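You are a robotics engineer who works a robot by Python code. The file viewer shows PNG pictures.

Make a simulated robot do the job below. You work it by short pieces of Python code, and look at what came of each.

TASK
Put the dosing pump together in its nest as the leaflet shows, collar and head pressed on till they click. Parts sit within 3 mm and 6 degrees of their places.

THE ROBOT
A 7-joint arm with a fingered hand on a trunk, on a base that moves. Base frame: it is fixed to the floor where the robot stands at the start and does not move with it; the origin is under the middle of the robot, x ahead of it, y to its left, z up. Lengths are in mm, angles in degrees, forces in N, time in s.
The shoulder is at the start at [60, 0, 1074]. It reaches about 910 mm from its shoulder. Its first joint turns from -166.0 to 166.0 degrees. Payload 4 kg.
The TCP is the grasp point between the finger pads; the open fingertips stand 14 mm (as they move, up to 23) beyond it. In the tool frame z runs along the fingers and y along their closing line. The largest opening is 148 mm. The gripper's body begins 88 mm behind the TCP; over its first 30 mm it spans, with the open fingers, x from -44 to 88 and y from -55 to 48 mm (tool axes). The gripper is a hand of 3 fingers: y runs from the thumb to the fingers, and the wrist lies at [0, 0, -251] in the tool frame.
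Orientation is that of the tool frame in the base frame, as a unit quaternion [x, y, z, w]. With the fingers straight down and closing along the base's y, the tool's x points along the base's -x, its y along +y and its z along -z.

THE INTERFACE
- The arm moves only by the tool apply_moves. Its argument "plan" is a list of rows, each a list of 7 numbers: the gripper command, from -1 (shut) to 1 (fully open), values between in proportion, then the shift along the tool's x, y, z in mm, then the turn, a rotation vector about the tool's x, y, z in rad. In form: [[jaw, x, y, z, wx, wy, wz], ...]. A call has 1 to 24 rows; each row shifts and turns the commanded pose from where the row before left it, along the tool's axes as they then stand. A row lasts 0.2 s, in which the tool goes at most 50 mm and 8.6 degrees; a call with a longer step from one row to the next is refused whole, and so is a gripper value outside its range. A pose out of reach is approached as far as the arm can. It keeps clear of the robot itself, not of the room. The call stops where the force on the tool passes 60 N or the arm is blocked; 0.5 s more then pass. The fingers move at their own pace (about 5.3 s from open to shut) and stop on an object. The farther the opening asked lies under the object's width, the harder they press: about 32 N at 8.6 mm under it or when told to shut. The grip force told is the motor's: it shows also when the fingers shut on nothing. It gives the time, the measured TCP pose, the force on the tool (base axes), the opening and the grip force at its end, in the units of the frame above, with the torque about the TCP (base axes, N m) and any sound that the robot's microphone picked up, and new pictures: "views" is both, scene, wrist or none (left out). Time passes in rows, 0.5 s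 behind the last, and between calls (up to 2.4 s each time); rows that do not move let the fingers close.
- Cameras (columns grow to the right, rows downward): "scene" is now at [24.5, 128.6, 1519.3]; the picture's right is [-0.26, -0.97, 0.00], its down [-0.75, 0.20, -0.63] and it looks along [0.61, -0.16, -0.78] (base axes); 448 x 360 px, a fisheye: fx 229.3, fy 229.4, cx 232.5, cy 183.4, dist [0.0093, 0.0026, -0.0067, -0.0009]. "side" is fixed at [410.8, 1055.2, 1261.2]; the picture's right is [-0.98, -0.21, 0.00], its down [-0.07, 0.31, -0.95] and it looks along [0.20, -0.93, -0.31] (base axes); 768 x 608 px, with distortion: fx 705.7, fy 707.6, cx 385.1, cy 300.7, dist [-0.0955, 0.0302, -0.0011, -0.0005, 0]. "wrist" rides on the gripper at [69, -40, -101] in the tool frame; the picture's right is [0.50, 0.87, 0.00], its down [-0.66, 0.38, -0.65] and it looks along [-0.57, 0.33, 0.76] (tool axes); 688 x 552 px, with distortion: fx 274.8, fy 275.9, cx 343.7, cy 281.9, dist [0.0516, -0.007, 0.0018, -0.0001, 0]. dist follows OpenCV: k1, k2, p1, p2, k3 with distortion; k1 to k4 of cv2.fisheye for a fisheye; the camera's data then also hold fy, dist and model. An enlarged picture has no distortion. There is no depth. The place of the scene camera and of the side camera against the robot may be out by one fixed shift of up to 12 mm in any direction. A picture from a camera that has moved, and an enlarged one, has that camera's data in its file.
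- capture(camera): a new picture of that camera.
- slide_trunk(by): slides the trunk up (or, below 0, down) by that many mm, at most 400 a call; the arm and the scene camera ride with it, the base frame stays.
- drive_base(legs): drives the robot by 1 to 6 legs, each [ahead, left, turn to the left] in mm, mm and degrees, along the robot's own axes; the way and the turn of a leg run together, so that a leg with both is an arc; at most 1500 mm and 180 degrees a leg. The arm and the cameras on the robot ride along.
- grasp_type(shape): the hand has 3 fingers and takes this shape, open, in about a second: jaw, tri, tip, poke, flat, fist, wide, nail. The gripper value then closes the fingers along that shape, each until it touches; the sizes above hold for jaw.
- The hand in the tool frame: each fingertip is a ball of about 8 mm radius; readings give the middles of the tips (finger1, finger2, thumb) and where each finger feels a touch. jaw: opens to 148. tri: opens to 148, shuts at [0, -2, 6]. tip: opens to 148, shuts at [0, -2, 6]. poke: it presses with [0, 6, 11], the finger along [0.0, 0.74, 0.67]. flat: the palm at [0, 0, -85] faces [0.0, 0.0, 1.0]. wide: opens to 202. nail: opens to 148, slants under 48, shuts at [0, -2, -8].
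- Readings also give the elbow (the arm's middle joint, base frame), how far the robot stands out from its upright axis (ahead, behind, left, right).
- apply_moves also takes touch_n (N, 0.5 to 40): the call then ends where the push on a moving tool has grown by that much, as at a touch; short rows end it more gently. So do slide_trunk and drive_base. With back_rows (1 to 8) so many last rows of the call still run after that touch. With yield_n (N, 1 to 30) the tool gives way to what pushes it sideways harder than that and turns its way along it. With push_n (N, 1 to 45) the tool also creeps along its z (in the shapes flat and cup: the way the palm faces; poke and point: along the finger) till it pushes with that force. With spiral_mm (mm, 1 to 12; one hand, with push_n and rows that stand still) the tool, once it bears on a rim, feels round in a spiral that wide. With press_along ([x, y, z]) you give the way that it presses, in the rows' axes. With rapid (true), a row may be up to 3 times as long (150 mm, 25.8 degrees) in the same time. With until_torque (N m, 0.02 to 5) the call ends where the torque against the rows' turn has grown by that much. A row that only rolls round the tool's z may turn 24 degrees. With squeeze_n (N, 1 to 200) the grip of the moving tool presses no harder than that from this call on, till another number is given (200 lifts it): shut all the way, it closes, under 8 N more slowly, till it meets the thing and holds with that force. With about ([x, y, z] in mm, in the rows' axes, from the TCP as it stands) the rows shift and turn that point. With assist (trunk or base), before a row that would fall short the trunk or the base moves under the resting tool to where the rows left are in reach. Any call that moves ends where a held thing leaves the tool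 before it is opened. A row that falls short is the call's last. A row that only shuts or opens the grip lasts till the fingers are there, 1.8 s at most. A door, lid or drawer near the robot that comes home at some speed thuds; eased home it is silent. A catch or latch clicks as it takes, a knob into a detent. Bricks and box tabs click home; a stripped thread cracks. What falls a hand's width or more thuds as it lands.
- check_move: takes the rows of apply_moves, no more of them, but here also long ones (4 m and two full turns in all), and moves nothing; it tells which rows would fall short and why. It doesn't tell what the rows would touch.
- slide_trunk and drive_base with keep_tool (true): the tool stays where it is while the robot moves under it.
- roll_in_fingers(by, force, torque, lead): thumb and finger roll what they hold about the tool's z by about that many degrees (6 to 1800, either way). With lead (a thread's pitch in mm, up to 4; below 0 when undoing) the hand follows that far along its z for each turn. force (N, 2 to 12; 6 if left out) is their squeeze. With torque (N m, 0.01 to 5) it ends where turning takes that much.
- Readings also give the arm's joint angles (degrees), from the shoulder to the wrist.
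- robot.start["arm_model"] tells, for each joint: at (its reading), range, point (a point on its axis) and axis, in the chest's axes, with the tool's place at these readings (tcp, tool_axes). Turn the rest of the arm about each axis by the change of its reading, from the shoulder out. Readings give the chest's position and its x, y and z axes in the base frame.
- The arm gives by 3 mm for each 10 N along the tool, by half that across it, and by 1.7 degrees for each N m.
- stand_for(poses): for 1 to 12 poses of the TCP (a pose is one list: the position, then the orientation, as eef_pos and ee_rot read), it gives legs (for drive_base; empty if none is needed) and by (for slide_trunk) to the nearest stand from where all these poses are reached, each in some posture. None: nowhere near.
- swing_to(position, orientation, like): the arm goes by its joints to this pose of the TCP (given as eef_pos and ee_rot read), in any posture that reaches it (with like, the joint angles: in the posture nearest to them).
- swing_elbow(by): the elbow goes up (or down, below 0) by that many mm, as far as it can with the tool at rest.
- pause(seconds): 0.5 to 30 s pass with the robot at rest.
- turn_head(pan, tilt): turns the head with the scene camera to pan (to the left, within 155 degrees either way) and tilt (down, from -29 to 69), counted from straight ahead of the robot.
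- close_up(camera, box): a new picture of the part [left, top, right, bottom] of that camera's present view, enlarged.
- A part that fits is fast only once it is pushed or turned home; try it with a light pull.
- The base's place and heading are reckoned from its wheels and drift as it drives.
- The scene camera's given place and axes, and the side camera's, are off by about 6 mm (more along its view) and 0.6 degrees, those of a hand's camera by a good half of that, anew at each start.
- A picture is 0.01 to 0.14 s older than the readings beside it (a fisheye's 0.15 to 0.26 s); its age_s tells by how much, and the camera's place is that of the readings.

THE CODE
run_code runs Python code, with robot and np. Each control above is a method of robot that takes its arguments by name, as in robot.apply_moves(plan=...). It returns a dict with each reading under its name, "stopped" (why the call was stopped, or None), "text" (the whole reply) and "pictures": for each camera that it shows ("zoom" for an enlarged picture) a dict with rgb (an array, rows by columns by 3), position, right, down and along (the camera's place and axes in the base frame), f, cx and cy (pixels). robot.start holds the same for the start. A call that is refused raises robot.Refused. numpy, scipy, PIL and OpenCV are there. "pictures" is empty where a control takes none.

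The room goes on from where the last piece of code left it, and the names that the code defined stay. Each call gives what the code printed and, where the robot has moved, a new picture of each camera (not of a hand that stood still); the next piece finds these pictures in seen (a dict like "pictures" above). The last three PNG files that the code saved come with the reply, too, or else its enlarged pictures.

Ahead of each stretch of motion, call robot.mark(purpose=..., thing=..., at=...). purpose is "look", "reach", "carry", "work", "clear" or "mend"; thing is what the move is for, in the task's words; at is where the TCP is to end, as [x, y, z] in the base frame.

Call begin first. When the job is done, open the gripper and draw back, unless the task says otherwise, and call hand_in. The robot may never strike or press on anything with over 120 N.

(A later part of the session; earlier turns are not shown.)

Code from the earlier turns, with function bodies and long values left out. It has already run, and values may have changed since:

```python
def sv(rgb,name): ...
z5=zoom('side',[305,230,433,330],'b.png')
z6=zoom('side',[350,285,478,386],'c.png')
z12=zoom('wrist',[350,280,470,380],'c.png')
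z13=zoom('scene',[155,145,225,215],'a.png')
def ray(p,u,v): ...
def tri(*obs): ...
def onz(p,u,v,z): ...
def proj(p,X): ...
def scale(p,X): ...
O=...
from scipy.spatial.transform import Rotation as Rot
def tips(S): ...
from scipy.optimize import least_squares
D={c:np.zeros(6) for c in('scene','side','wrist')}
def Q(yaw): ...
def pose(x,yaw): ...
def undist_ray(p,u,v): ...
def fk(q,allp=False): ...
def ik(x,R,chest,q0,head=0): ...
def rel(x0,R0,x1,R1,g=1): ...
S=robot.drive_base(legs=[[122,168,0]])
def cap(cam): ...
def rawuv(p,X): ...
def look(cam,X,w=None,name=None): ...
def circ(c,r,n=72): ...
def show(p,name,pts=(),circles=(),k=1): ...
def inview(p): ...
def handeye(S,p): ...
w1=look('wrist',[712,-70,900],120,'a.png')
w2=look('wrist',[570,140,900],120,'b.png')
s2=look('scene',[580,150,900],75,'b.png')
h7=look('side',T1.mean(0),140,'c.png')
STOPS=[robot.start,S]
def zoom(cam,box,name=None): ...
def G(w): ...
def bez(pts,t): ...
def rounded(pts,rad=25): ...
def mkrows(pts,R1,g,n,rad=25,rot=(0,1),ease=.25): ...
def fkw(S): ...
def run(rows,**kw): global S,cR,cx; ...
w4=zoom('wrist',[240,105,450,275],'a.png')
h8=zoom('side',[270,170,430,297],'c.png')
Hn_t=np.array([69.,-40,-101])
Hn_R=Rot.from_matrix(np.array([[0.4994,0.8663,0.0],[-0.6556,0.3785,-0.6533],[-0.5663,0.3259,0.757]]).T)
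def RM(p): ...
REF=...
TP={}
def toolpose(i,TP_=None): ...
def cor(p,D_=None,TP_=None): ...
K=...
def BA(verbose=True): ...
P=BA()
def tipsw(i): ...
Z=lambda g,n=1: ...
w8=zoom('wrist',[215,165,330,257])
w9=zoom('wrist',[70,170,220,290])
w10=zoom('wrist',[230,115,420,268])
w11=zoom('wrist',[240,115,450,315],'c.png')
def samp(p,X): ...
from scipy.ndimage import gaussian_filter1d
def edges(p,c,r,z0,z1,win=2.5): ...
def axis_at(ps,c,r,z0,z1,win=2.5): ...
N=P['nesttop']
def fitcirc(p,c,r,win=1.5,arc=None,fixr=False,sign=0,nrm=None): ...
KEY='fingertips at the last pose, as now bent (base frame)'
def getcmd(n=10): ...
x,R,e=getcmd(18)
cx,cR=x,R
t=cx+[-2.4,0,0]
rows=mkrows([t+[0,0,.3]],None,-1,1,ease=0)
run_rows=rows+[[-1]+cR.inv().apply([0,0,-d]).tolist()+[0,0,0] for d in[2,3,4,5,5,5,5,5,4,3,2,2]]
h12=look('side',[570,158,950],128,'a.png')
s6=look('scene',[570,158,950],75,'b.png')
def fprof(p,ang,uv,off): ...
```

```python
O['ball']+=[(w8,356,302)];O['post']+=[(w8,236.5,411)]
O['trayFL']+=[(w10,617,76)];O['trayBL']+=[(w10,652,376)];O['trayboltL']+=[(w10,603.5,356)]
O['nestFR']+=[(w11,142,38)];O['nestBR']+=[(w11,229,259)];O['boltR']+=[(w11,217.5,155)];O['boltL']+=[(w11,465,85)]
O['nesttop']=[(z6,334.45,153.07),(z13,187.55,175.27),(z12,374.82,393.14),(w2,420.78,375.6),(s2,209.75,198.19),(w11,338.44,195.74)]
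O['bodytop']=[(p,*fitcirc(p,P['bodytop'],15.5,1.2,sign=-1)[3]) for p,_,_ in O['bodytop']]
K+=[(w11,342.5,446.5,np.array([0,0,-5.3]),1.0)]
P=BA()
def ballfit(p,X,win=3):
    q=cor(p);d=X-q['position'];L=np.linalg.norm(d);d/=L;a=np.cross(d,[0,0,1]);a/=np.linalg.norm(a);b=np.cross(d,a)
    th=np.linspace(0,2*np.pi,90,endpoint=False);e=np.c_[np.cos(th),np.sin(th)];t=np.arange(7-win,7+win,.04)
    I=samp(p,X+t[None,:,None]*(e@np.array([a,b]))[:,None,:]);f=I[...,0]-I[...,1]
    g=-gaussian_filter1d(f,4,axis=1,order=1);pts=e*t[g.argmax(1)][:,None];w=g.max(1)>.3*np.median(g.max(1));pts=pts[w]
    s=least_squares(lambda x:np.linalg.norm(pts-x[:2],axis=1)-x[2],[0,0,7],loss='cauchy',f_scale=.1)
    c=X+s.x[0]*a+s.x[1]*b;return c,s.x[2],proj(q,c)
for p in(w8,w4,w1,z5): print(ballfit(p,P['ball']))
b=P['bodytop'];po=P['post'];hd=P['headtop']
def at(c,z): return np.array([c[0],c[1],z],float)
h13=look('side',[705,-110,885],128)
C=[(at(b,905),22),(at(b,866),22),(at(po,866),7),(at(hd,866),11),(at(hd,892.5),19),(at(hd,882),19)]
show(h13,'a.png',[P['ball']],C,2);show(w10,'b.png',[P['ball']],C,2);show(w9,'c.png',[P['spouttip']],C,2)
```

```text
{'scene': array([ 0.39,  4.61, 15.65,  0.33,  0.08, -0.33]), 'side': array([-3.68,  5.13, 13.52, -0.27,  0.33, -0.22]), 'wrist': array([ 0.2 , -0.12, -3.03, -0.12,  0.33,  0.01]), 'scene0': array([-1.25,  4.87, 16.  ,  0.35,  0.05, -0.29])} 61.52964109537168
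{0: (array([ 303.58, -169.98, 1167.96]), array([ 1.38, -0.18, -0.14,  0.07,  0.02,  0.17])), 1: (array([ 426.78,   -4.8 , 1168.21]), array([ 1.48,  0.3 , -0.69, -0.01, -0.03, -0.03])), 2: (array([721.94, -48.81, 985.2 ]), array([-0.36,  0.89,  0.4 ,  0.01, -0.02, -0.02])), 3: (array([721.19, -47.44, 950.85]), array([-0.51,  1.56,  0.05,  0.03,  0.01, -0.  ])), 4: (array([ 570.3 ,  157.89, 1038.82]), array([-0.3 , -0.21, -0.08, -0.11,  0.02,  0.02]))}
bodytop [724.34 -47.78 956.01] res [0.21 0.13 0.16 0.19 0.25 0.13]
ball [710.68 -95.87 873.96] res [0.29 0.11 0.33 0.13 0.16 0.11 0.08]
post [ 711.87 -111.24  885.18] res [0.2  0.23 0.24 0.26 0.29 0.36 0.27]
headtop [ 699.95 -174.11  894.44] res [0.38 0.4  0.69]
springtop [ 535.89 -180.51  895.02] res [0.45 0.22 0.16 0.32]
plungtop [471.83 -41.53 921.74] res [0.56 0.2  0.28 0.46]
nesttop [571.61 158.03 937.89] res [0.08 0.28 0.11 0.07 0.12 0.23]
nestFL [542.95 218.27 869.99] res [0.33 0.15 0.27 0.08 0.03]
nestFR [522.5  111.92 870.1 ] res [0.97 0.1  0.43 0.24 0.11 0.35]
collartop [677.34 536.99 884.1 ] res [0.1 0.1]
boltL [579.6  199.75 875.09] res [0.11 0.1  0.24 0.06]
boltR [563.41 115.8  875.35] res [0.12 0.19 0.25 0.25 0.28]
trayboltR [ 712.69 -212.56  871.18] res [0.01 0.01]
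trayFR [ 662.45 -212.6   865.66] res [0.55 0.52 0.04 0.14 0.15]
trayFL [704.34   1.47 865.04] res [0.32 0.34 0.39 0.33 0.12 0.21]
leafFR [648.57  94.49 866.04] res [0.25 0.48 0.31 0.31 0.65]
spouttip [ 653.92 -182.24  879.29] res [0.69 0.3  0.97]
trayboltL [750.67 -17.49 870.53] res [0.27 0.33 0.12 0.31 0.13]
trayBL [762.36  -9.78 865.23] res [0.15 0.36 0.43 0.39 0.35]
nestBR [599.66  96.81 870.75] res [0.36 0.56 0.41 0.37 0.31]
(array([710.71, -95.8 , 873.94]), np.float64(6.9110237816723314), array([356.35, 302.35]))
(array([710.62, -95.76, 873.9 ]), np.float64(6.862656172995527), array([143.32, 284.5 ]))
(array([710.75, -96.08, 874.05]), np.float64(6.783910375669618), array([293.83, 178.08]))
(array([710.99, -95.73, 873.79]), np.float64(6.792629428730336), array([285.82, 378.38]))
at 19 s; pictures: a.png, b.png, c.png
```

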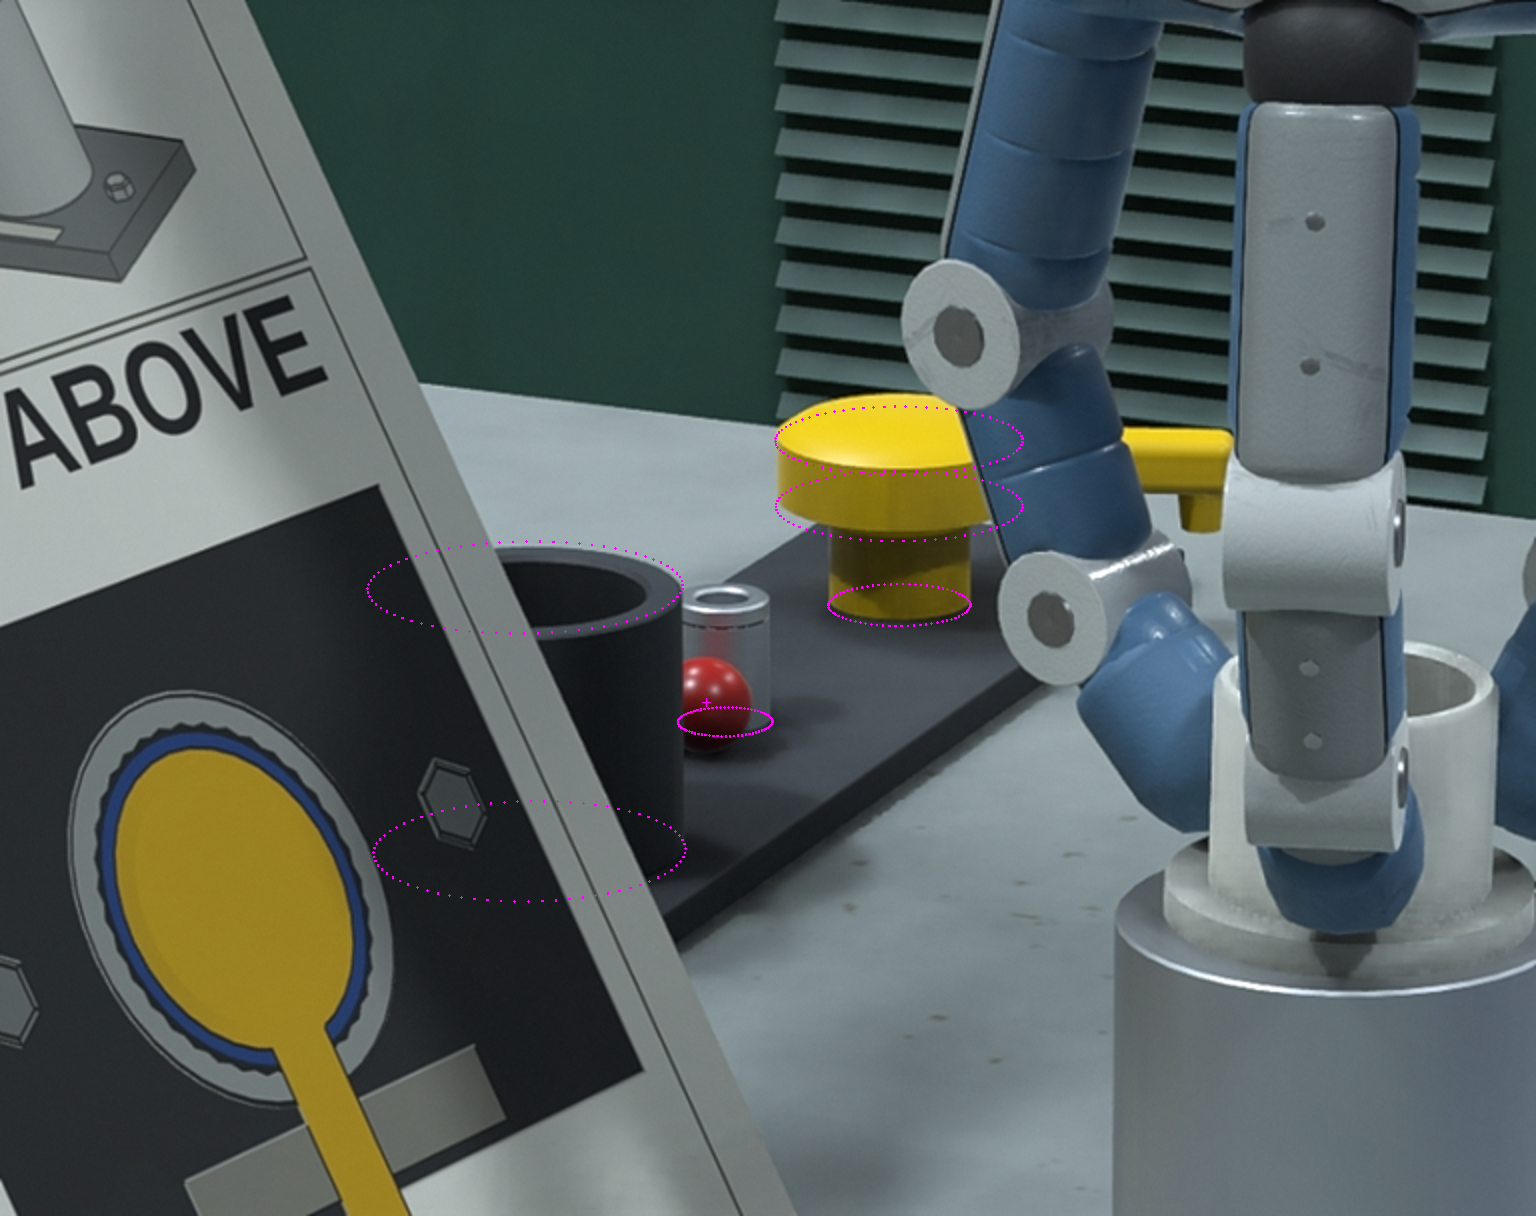

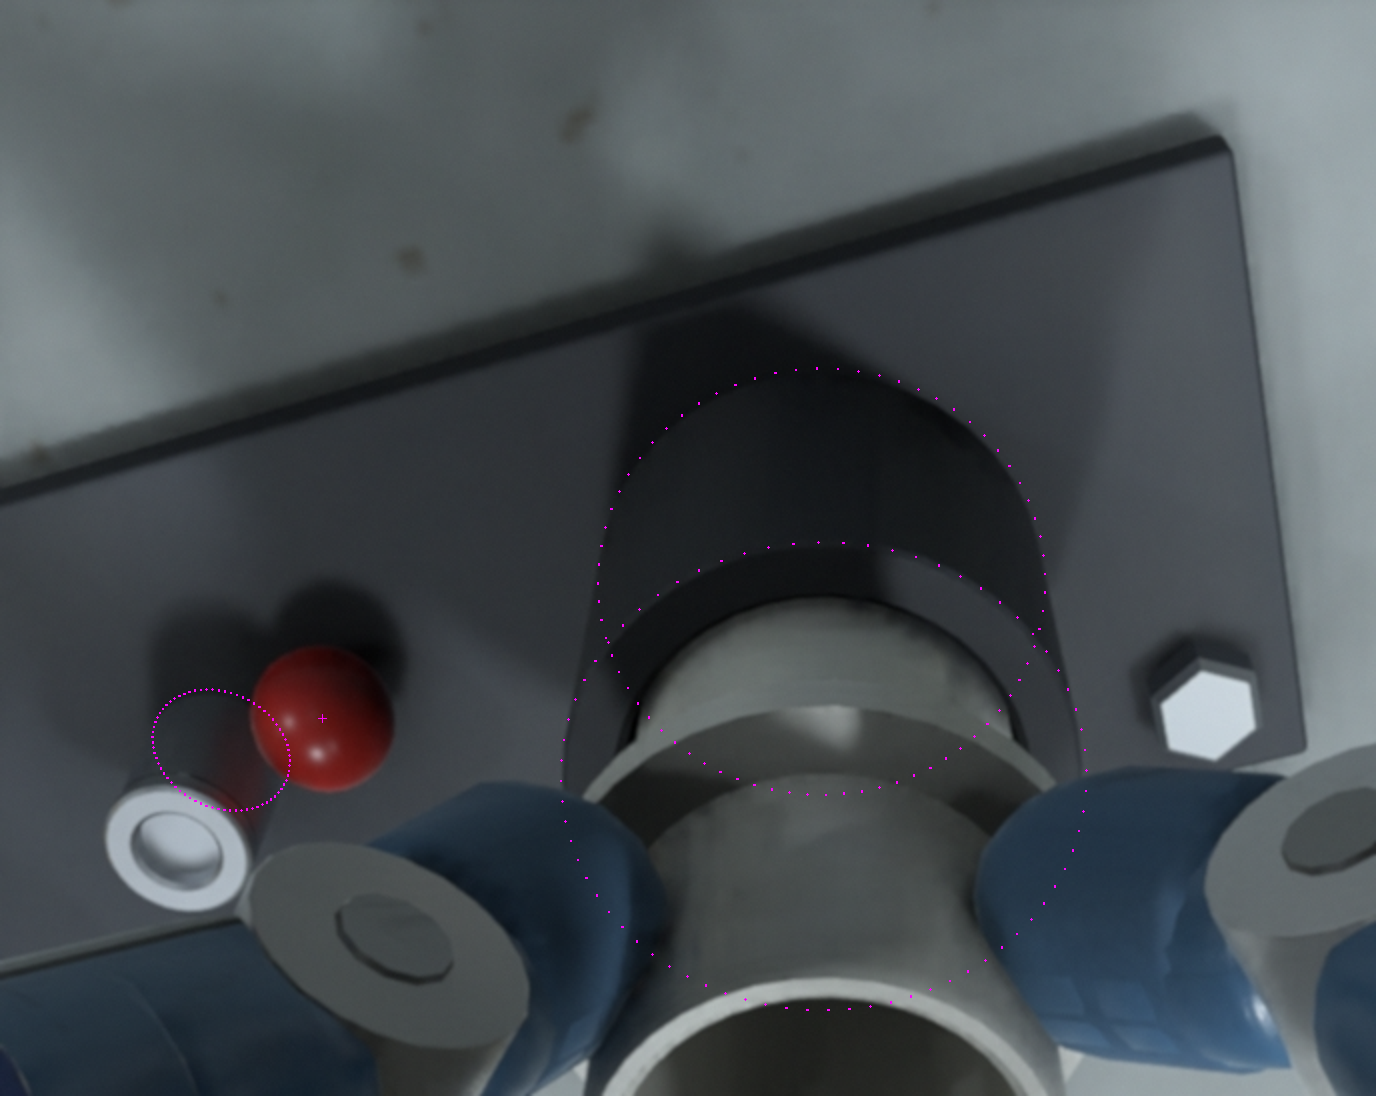

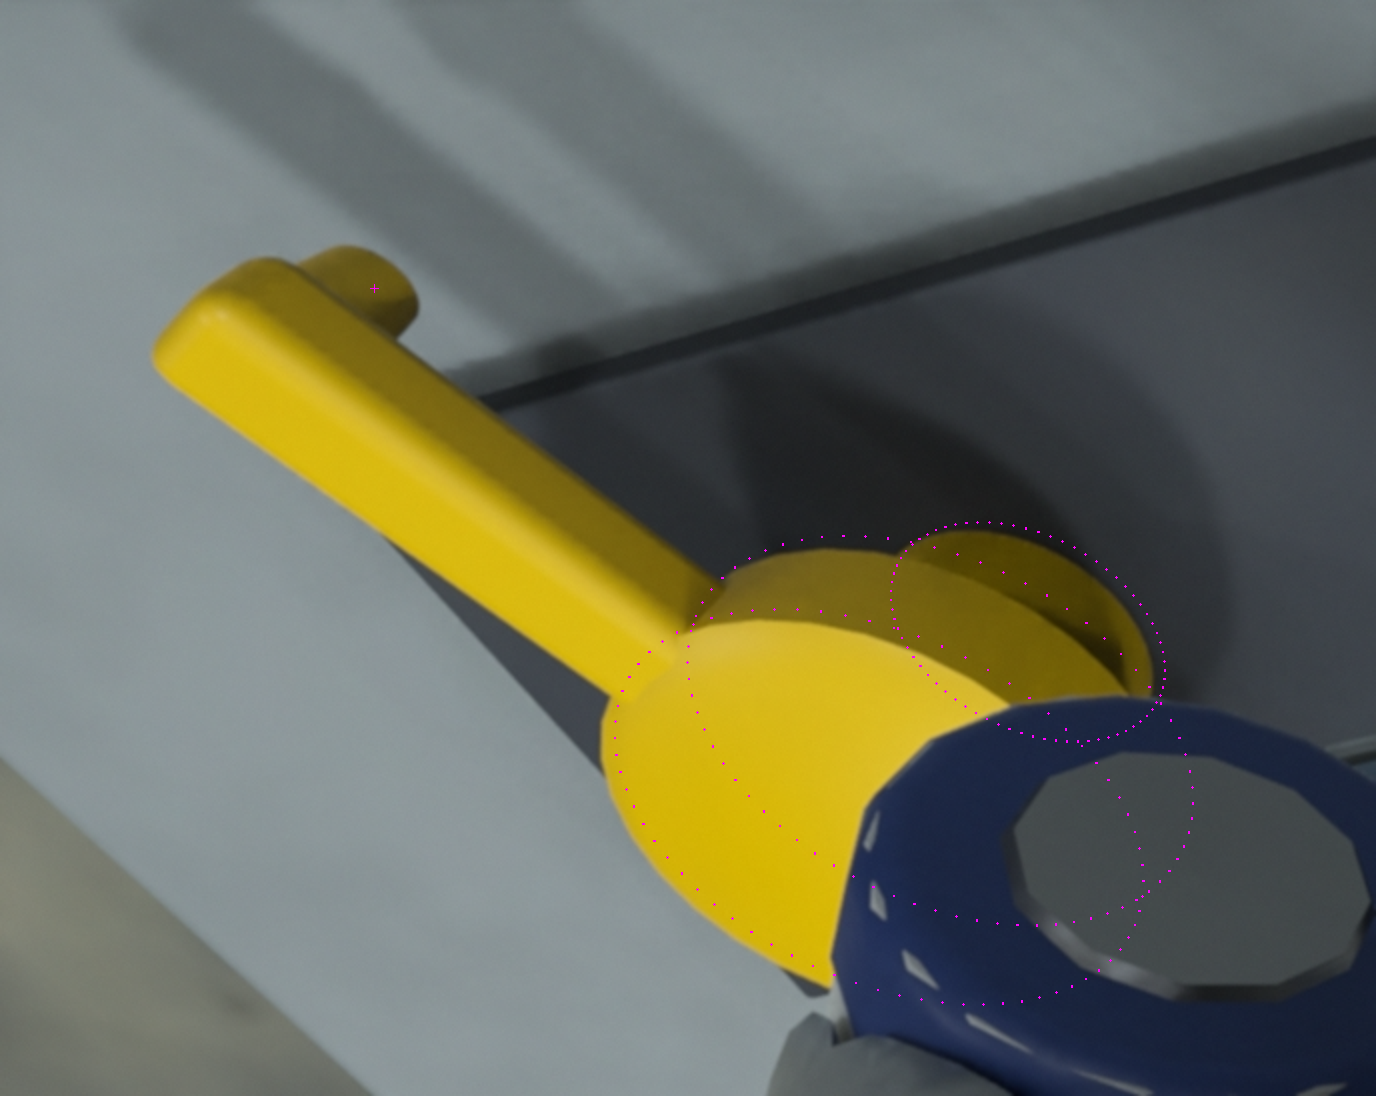

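```python
def finger(r):
    dj=np.array([np.interp(r,[8,21.5,33.5,82],[21.5,33.2,43.9,78]),np.interp(r,[8,21.5,33.5,82],[-10.2,-11,-12.2,-15.3])])
    mj=np.array([np.interp(r,[8,21.5,33.5,82],[40.5,49.6,57.4,66.8]),np.interp(r,[8,21.5,33.5,82],[-38,-40.5,-43.4,-47])])
    t=np.linspace(0,1,10)[:,None]
    return np.vstack([np.array([r,6,8])*(1-t)+np.r_[dj,9.3]*t,np.r_[dj,9.3]*(1-t)+np.r_[mj,10]*t])
def dcyl(X,c,r,top):
    a=np.linalg.norm(X[:,:2]-c[:2],axis=1)-r;b=X[:,2]-top
    return np.where((a>0)&(b>0),np.hypot(a,b),np.maximum(a,b))
B_=P['ball'];HO=P['bodytop']
def clear(x,R,r):
    f=finger(r);out=[]
    for ang in(30,150,270):
        X=x+R.apply(np.c_[f[:,0]*np.cos(np.radians(ang)),f[:,0]*np.sin(np.radians(ang)),f[:,1]])
        out.append([(dcyl(X,HO,22,905)-f[:,2]).min(),(dcyl(X,P['post'],6.5,885.2)-f[:,2]).min(),np.linalg.norm(X[0,:2]-B_[:2])-15,X[0,2]-8-866])
    return np.array(out)
def Rg(yaw,tilt,td=180): return Rot.from_rotvec(np.radians(tilt)*np.array([-np.sin(np.radians(td)),np.cos(np.radians(td)),0]))*Q(yaw)
for tilt,td in((0,180),(5,200),(5,240),(8,220),(12,220)):
  for m in(0,1):
    best=None
    for yaw in range(-52,-20,2):
        R=Rg(yaw,tilt,td)
        for dx in np.arange(-7,1.1,1):
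            for dy in np.arange(-2,6.1,1):
                off=np.hypot(dx,dy)
                if best and off>=best[0]: continue
                ro=15+off+1.5;x=np.array([B_[0]+dx,B_[1]+dy,874.3])-R.apply([0,0,6]);x[2]-=min(0,clear(x,R,ro)[:,3].min())
                c=min(clear(x,R,r)[:,:2].min() for r in(14,ro))
                if c>=m: best=(off,yaw,dx,dy,ro,x[2],c)
    print(tilt,td,m,np.array(best))
```

```text
0 180 0 [  4.   -42.    -4.     0.    20.5  880.3    0.05]
0 180 1 [  5.   -38.    -4.     3.    21.5  880.3    1.13]
5 200 0 [  3.   -44.    -3.     0.    19.5  881.5    0.35]
5 200 1 [  4.12 -42.    -4.     1.    20.62 881.56   1.19]
5 240 0 [  3.   -44.    -3.     0.    19.5  881.63   0.1 ]
5 240 1 [  4.12 -42.    -4.     1.    20.62 881.74   1.22]
8 220 0 [  2.83 -44.    -2.     2.    19.33 882.62   0.04]
8 220 1 [  4.12 -42.    -4.     1.    20.62 882.78   1.17]
12 220 0 [  2.   -48.    -2.     0.    18.5  883.71   0.22]
12 220 1 [  3.61 -46.    -3.     2.    20.11 884.04   1.15]
at 19 s; pictures: none, as the robot has not moved
```

```python
BT=np.array([B_[0]-4.7,B_[1]+1.3,880.3]);print(clear(BT,Q(-39),14),clear(BT,Q(-39),22))
robot.mark(purpose='clear',thing='pump body',at=[568,160,1000])
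run(Z(G(44)))
robot.mark(purpose='reach',thing='ball',at=BT.tolist())
t=BT+[1.3,-.3,0]
rows=mkrows([at(cx,1000),[625,35,995],at(t,950),at(t,903)],Q(-39),lambda s:G(44) if s<.13 else G(29),20,rad=[22,100,30],rot=(.08,.85),ease=.3)
run(rows)
w13=zoom('wrist',[255,165,430,305],'a.png');h14=look('side',[705,-95,895],128,'b.png');print(inview(w13),inview(h14))
```

```text
[[ 2.34 17.17  2.35  0.3 ]
 [19.15  2.01 -5.83  0.3 ]
 [33.75  1.3   1.56  0.3 ]] [[ 2.43 25.17 10.2   0.3 ]
 [20.34  6.14  2.16  0.3 ]
 [41.54  5.24  9.36  0.3 ]]
clock: 20.8
eef_pos: [569.2, 160.5, 959.8]
ee_rot: [0.471, 0.882, -0.01, -0.003]
contact_force: [-0.3, -0.9, -0.2]
mean force: [0.87, -0.11, 0.91]
wrist_torque: [0.02, 0.02, 0.0]
gripper_width: 43.9
gripper_force: 0.0
fingertips: [[25.8, 14.9, 6.3], [-25.9, 15.5, 6.7], [0.6, -28.8, 6.3]]
joint angles: [-33.7, 17.9, -39.3, 116.0, 13.3, 51.5, -46.6]
joints allow a turn about the tool's z of: [260.0, -140.0]
trunk travel left (down, up): [-510.0, 80.0]
chest position: [123.0, 165.9, 1073.8]
cmd [568.16 159.64 958.97] fk [569.21 161.87 960.31] rot err read/fk [-0.26 -0.04 -0.02] [-0.2  -0.06  0.05] stopped None
clock: 25.2
eef_pos: [705.7, -94.3, 902.3]
ee_rot: [0.335, 0.942, -0.001, 0.002]
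contact_force: [0.0, 0.7, -0.1]
wrist_torque: [0.0, 0.02, 0.0]
gripper_width: 28.8
gripper_force: 0.1
fingertips: [[18.7, 10.4, 6.6], [-18.7, 11.1, 6.6], [0.1, -22.8, 5.8]]
joint angles: [10.5, 52.5, -29.5, 67.4, 25.2, 66.0, -91.3]
joints allow a turn about the tool's z of: [280.0, -110.0]
trunk travel left (down, up): [-510.0, 80.0]
chest position: [122.7, 165.5, 1074.0]
cmd [707.28 -94.87 903.  ] fk [708.41 -91.6  904.65] rot err read/fk [-0.18 -0.18 -0.15] [-0.18 -0.11  0.03] stopped None
{'ball': [338.0, 315.0], 'post': [229.0, 382.0]} {'bodytop': [272.0, 138.0], 'ball': [365.0, 372.0], 'post': [374.0, 320.0], 'headtop': [461.0, 235.0], 'nesttop': [681.0, 479.0], 'trayboltR': [449.0, 271.0], 'trayFR': [603.0, 297.0], 'trayFL': [300.0, 511.0], 'spouttip': [612.0, 284.0], 'trayboltL': [157.0, 458.0], 'trayBL': [108.0, 481.0]}
at 25 s; pictures: scene, wrist, side, a.png, b.png
```

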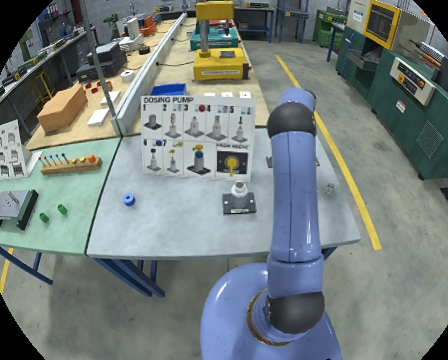

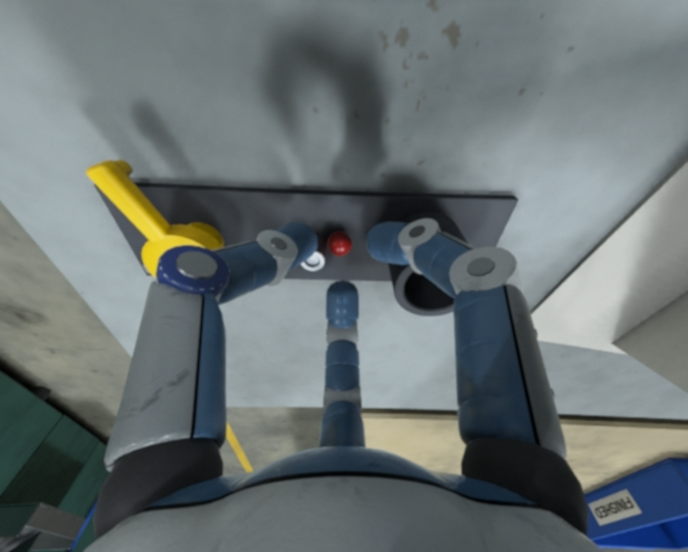

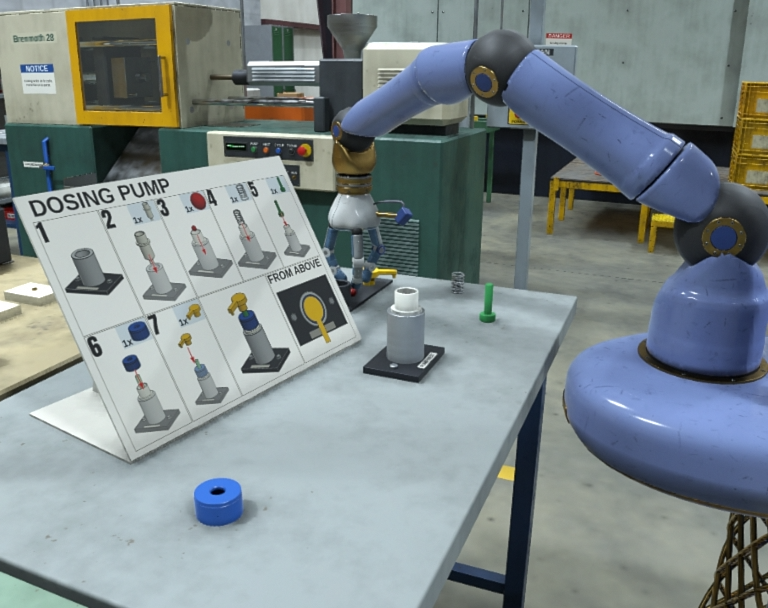

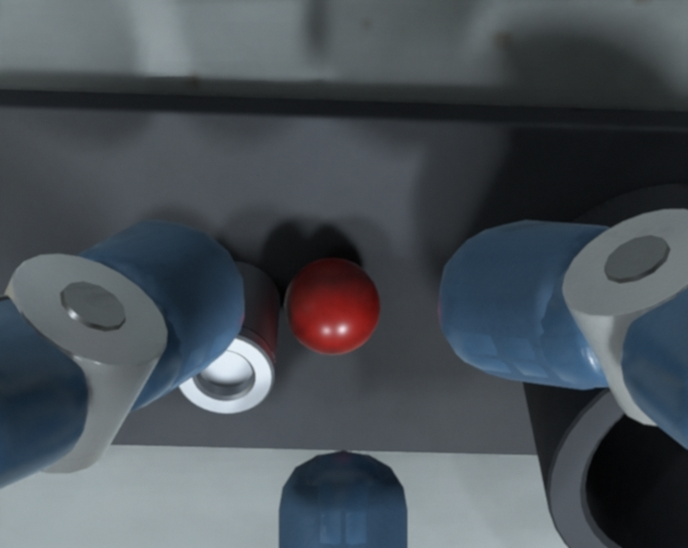

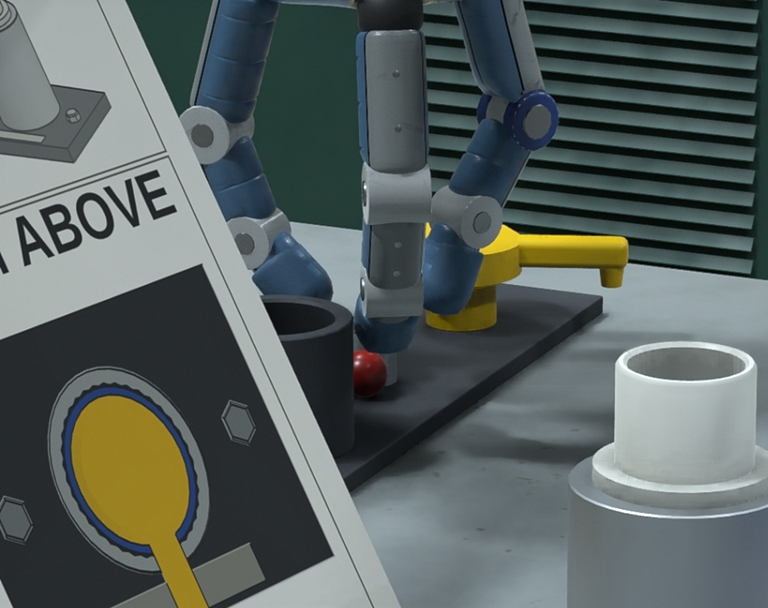

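```python
w14=zoom('wrist',[70,140,240,276],'a.png');w15=zoom('wrist',[420,160,570,330],'b.png');print(inview(w14),inview(w15))
print(ballfit(w13,P['ball']));print(proj(cor(h14),tips(S)),proj(cor(w13),tips(S)))
s7=look('scene',[570,158,950],75,'c.png');h15=look('side',[570,158,950],128)
```

```text
{'headtop': [453.0, 526.0], 'trayboltR': [326.0, 526.0], 'trayFR': [111.0, 193.0], 'spouttip': [223.0, 126.0]} {'trayFL': [426.0, 136.0], 'trayboltL': [279.0, 381.0], 'trayBL': [300.0, 402.0]}
(array([709.56, -96.55, 873.3 ]), np.float64(6.823788873876859), array([331.94, 306.2 ]))
[[389.72 325.04]
 [311.2  295.27]
 [441.98 286.94]] [[496.43 302.71]
 [344.52 502.73]
 [175.85 302.78]]
at 25 s; pictures: a.png, b.png, c.png
```

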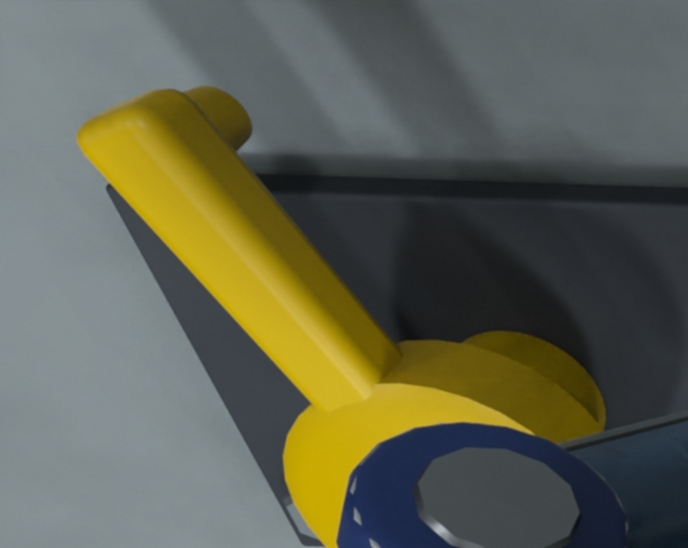

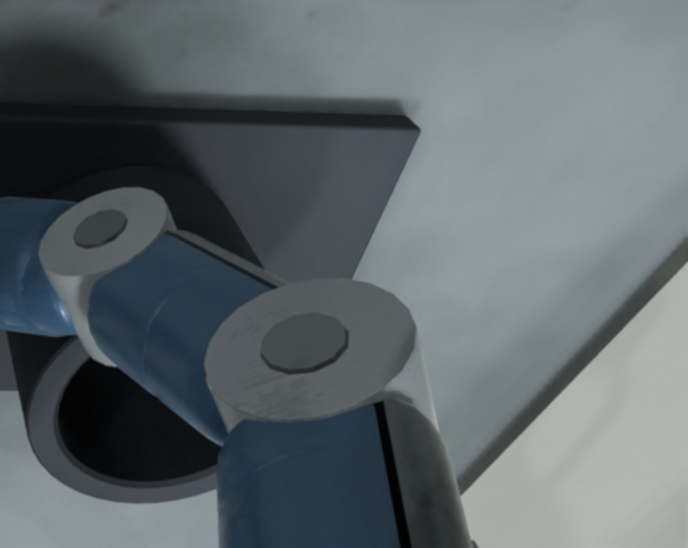

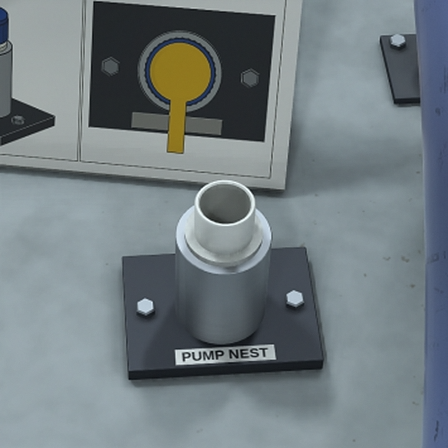

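```python
def cor(p,D_=None,TP_=None):
    D_=D_ or D;c=p['cam'];i=p.get('stop',len(STOPS)-1)
    if c=='wrist':
        x,R=toolpose(i,TP_);o,M=x+R.apply(Hn_t),R*Hn_R
    else:
        if c=='scene' and i==0: c='scene0'
        o,M=REF[c]
    d=D_[c];q=dict(p);q['position']=o+M.apply(d[:3]);q['right'],q['down'],q['along']=(M*Rot.from_rotvec(np.radians(d[3:]))).as_matrix().T
    return q
O['ball']+=[(w13,331.94,306.2)];O['post']+=[(w13,224.5,371)];O['trayFR']+=[(w14,105,185)];O['trayFL']+=[(w15,421,129)]
K+=[(w13,343,497,1,.4),(w13,186,298,2,.5),(w13,497,300,0,.5),(h14,386,325,0,.5),(h14,305,295,1,.7),(h14,441,288,2,.7)]
P=BA(False);i=len(STOPS)-1;x,R=toolpose(i);print(D['wrist'],x,np.degrees((R*Q(-39).inv()).as_rotvec()),P['ball'],P['post'],P['nesttop'],P['trayFL'],P['trayFR'])
B_=P['ball'];HO=P['bodytop'];print(x-B_,clear(at(x,880.3),R,22),clear(at(x,880.3),R,14))
for j in TP: print(j,toolpose(j)[0]-fkw(STOPS[j])[0])
```

```text
[ 0.08  0.31 -3.38 -0.09  0.35  0.01] [706.66 -94.01 902.81] [-0.17 -0.18 -0.18] [710.69 -96.26 874.19] [ 711.81 -111.57  885.42] [571.65 157.85 938.1 ] [704.4    1.16 865.23] [ 662.49 -213.05  865.91]
[-4.04  2.26 28.62] [[ 1.45 25.75 10.69  0.21]
 [19.56  7.22  2.75  0.38]
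 [40.43  4.54  8.25  0.31]] [[ 1.34 17.75  2.77  0.24]
 [18.26  3.1  -5.2   0.35]
 [32.64  1.    0.48  0.31]]
0 [-122.68 -166.39   -2.58]
1 [ 0.56 -1.02 -2.37]
2 [-1.96 -3.21 -0.72]
3 [-1.72 -2.96  0.19]
4 [-0.64 -3.69  0.04]
8 [-1.76 -2.41 -1.84]
at 25 s; pictures: none, as the robot has not moved
```

```python
robot.mark(purpose='reach',thing='ball',at=[706,-95,880.5])
t=cx+[-.6,-.9,0]
run(mkrows([t-[0,0,8],t-[0,0,22.3]],None,G(29),6,rad=5),touch_n=3)
w16=zoom('wrist',[255,180,430,320],'a.png');h16=look('side',[705,-95,895],128,'b.png')
print(ballfit(w16,P['ball']),proj(cor(h16),tips(S)));print(fkw(S)[0]+[-1.76,-2.41,-1.84]-B_)
```

```text
clock: 26.7
eef_pos: [706.9, -96.3, 882.4]
ee_rot: [0.335, 0.942, -0.001, 0.002]
contact_force: [0.1, -0.1, 2.4]
wrist_torque: [0.0, -0.03, 0.0]
gripper_width: 28.8
gripper_force: 0.1
fingertips: [[18.7, 10.4, 6.6], [-18.7, 11.1, 6.6], [0.1, -22.8, 5.8]]
touch: [-, [-17.9, 11.0, 14.8], -]
joint angles: [10.0, 54.4, -30.4, 68.3, 27.1, 63.9, -92.6]
joints allow a turn about the tool's z of: [280.0, -120.0]
trunk travel left (down, up): [-510.0, 80.0]
chest position: [122.7, 165.5, 1074.0]
cmd [706.68 -95.77 880.7 ] fk [708.11 -92.46 883.68] rot err read/fk [-0.18 -0.18 -0.15] [-0.22 -0.11  0.14] stopped None
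(array([711.61, -97.66, 875.05]), np.float64(6.906558287620487), array([338.66, 342.02])) [[387.64 387.2 ]
 [309.32 356.14]
 [439.83 347.48]]
[-4.35  1.39  7.65]
at 27 s; pictures: scene, wrist, side, a.png, b.png
```

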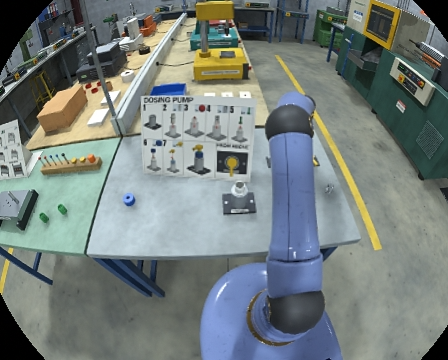

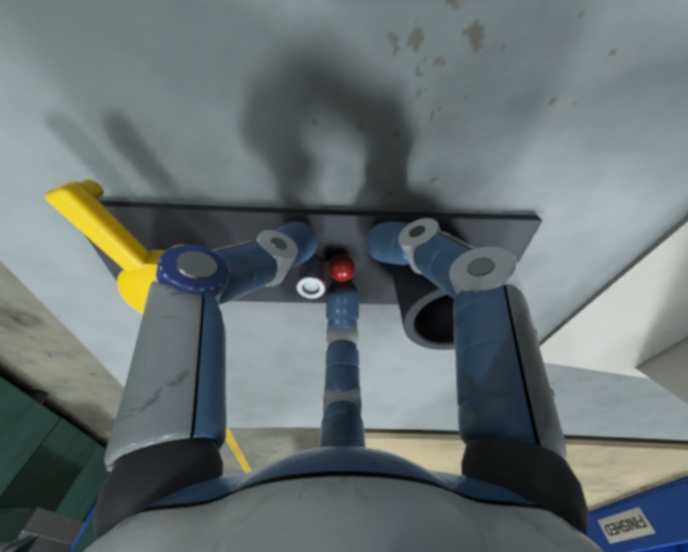

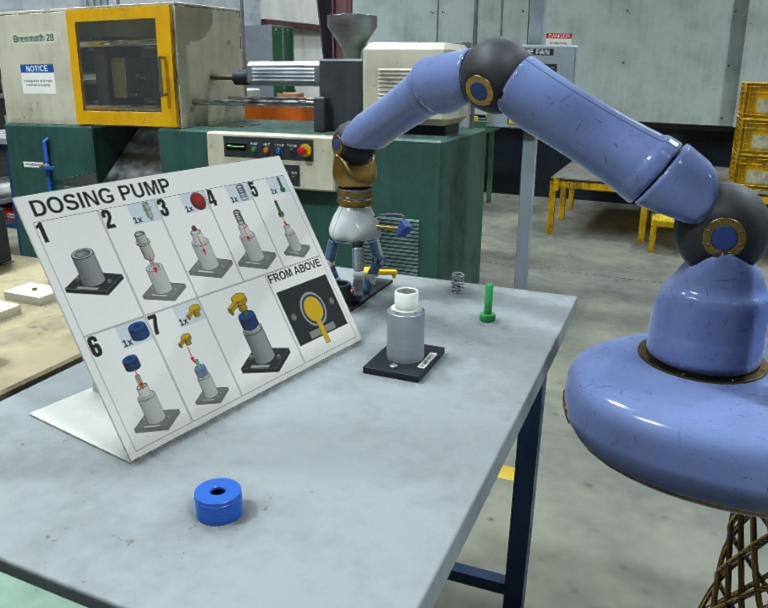

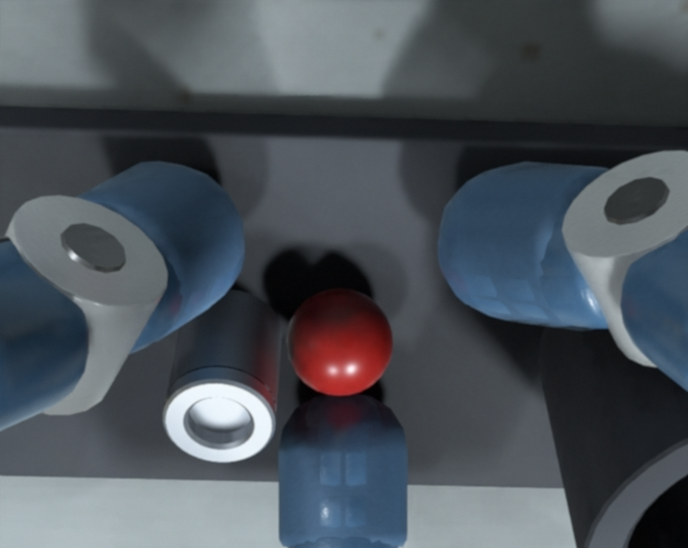

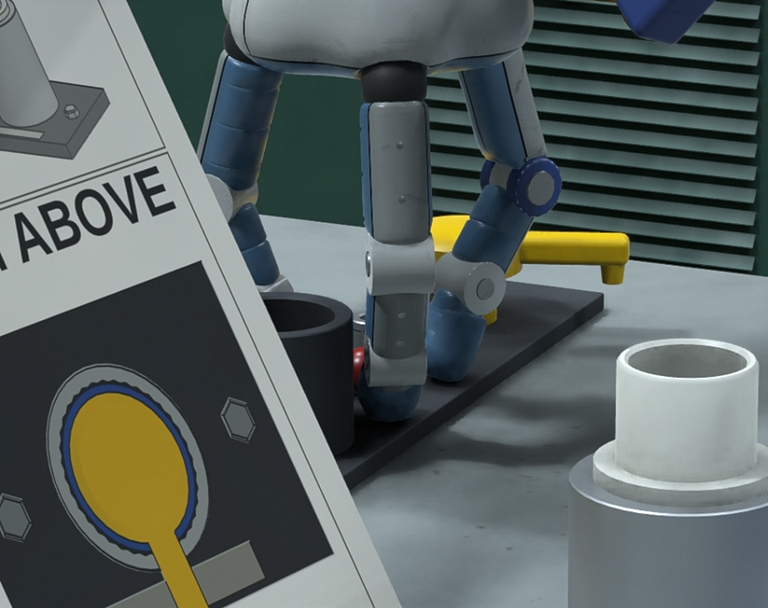

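```python
run([[-1,0,0,-.5,0,0,0]]+Z(-1,2),squeeze_n=6)
w17=zoom('wrist',[255,180,430,320],'a.png');h17=look('side',[705,-95,895],128,'b.png')
```

```text
clock: 28.3
eef_pos: [706.3, -94.9, 881.4]
ee_rot: [0.335, 0.942, -0.001, 0.002]
contact_force: [0.1, 0.7, 0.6]
mean force: [0.08, 0.13, 0.21]
wrist_torque: [0.0, -0.01, -0.02]
gripper_width: 9.6
gripper_force: 5.8
fingertips: [[12.0, 6.9, 5.6], [-10.2, 5.5, 5.8], [0.3, -12.5, 6.5]]
touch: [[6.9, 3.5, 7.0], [-4.8, 3.4, 6.8], [0.8, -7.0, 6.8]]
joint angles: [10.0, 54.3, -30.4, 68.6, 27.1, 63.7, -92.7]
joints allow a turn about the tool's z of: [280.0, -120.0]
trunk travel left (down, up): [-510.0, 80.0]
chest position: [122.7, 165.5, 1074.0]
cmd [706.68 -95.77 881.2 ] fk [707.16 -92.78 883.22] rot err read/fk [-0.18 -0.18 -0.15] [-0.24 -0.11  0.12] stopped None
at 28 s; pictures: scene, wrist, side, a.png, b.png
```

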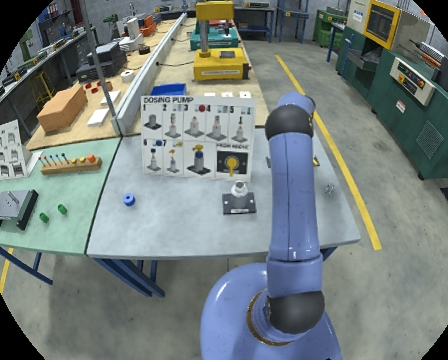

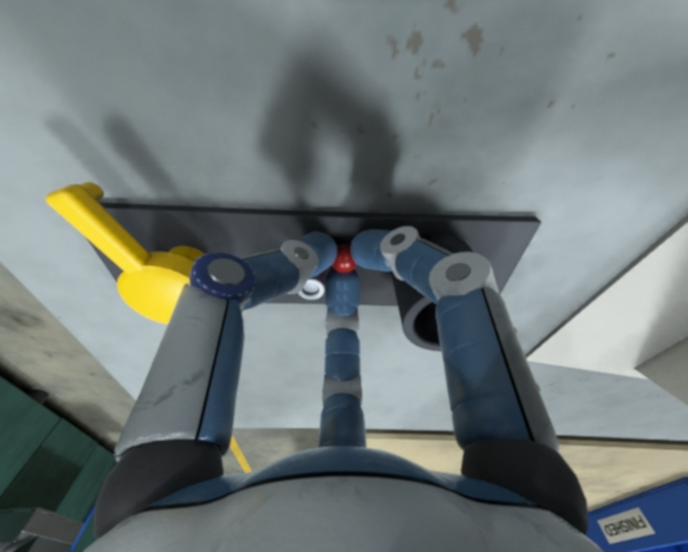

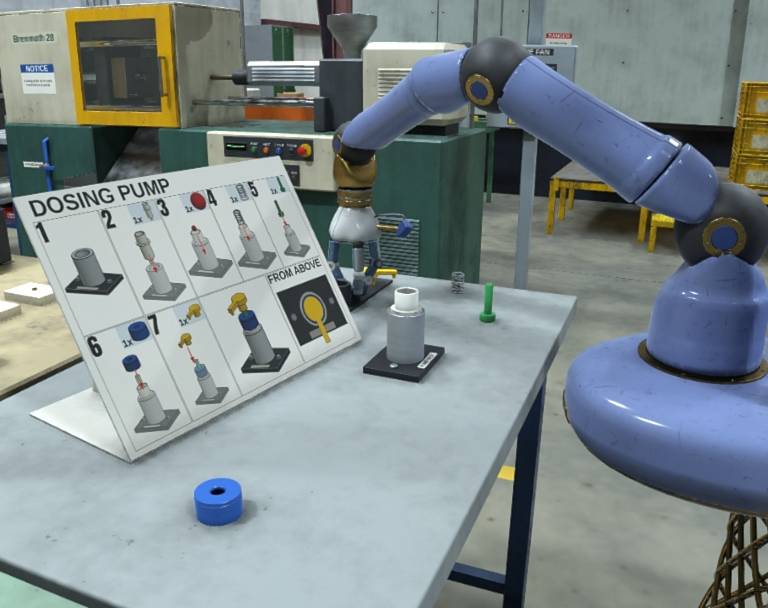

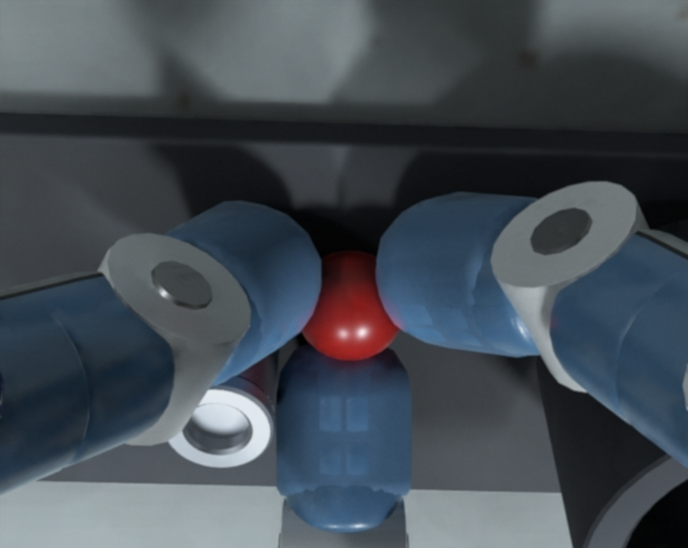

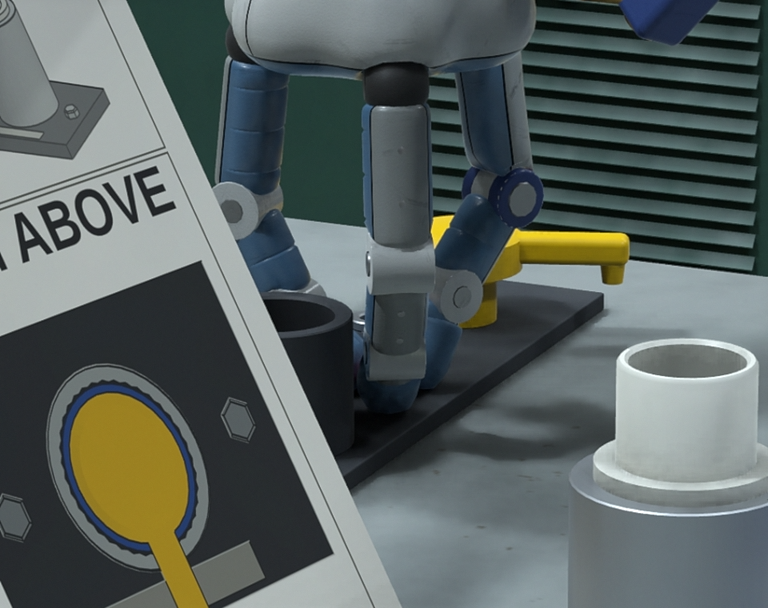

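```python
t=np.array([570.5,158.5,982.5])
robot.mark(purpose='carry',thing='ball',at=t.tolist())
run(mkrows([at(cx,940),[625,35,1000],at(t,1005),t],None,-1,21,rad=[28,90,14],ease=.3))
def nestpics():
    return zoom('wrist',[235,100,455,310],'a.png'),look('side',[570,158,min(cx[2]-25,985)],128,'b.png'),look('scene',[570,158,970],75,'c.png')
w18,h18,s8=nestpics();print(inview(w18))
```

```text
clock: 33.0
eef_pos: [570.6, 158.8, 981.8]
ee_rot: [0.334, 0.943, 0.002, -0.001]
contact_force: [-0.1, 0.0, 0.2]
wrist_torque: [-0.01, 0.0, -0.01]
gripper_width: 9.6
gripper_force: 5.9
fingertips: [[12.0, 6.9, 5.6], [-10.2, 5.5, 5.8], [0.3, -12.5, 6.5]]
touch: [[7.2, 4.5, 6.9], [-4.8, 2.7, 7.1], [0.7, -6.2, 6.8]]
joint angles: [-30.2, 14.5, -35.6, 114.3, 10.6, 54.4, -61.8]
joints allow a turn about the tool's z of: [280.0, -120.0]
trunk travel left (down, up): [-510.0, 80.0]
chest position: [122.7, 165.7, 1074.4]
cmd [570.5 158.5 982.5] fk [571.59 160.87 984.02] rot err read/fk [ 0.25  0.03 -0.01] [0.23 0.09 0.04] stopped None
{'nesttop': [333.0, 325.0], 'nestFL': [540.0, 69.0], 'nestFR': [127.0, 53.0], 'boltL': [477.0, 222.0], 'boltR': [184.0, 212.0], 'leafFR': [199.0, 432.0], 'nestBR': [162.0, 324.0]}
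at 33 s; pictures: scene, wrist, side, a.png, b.png, c.png
```

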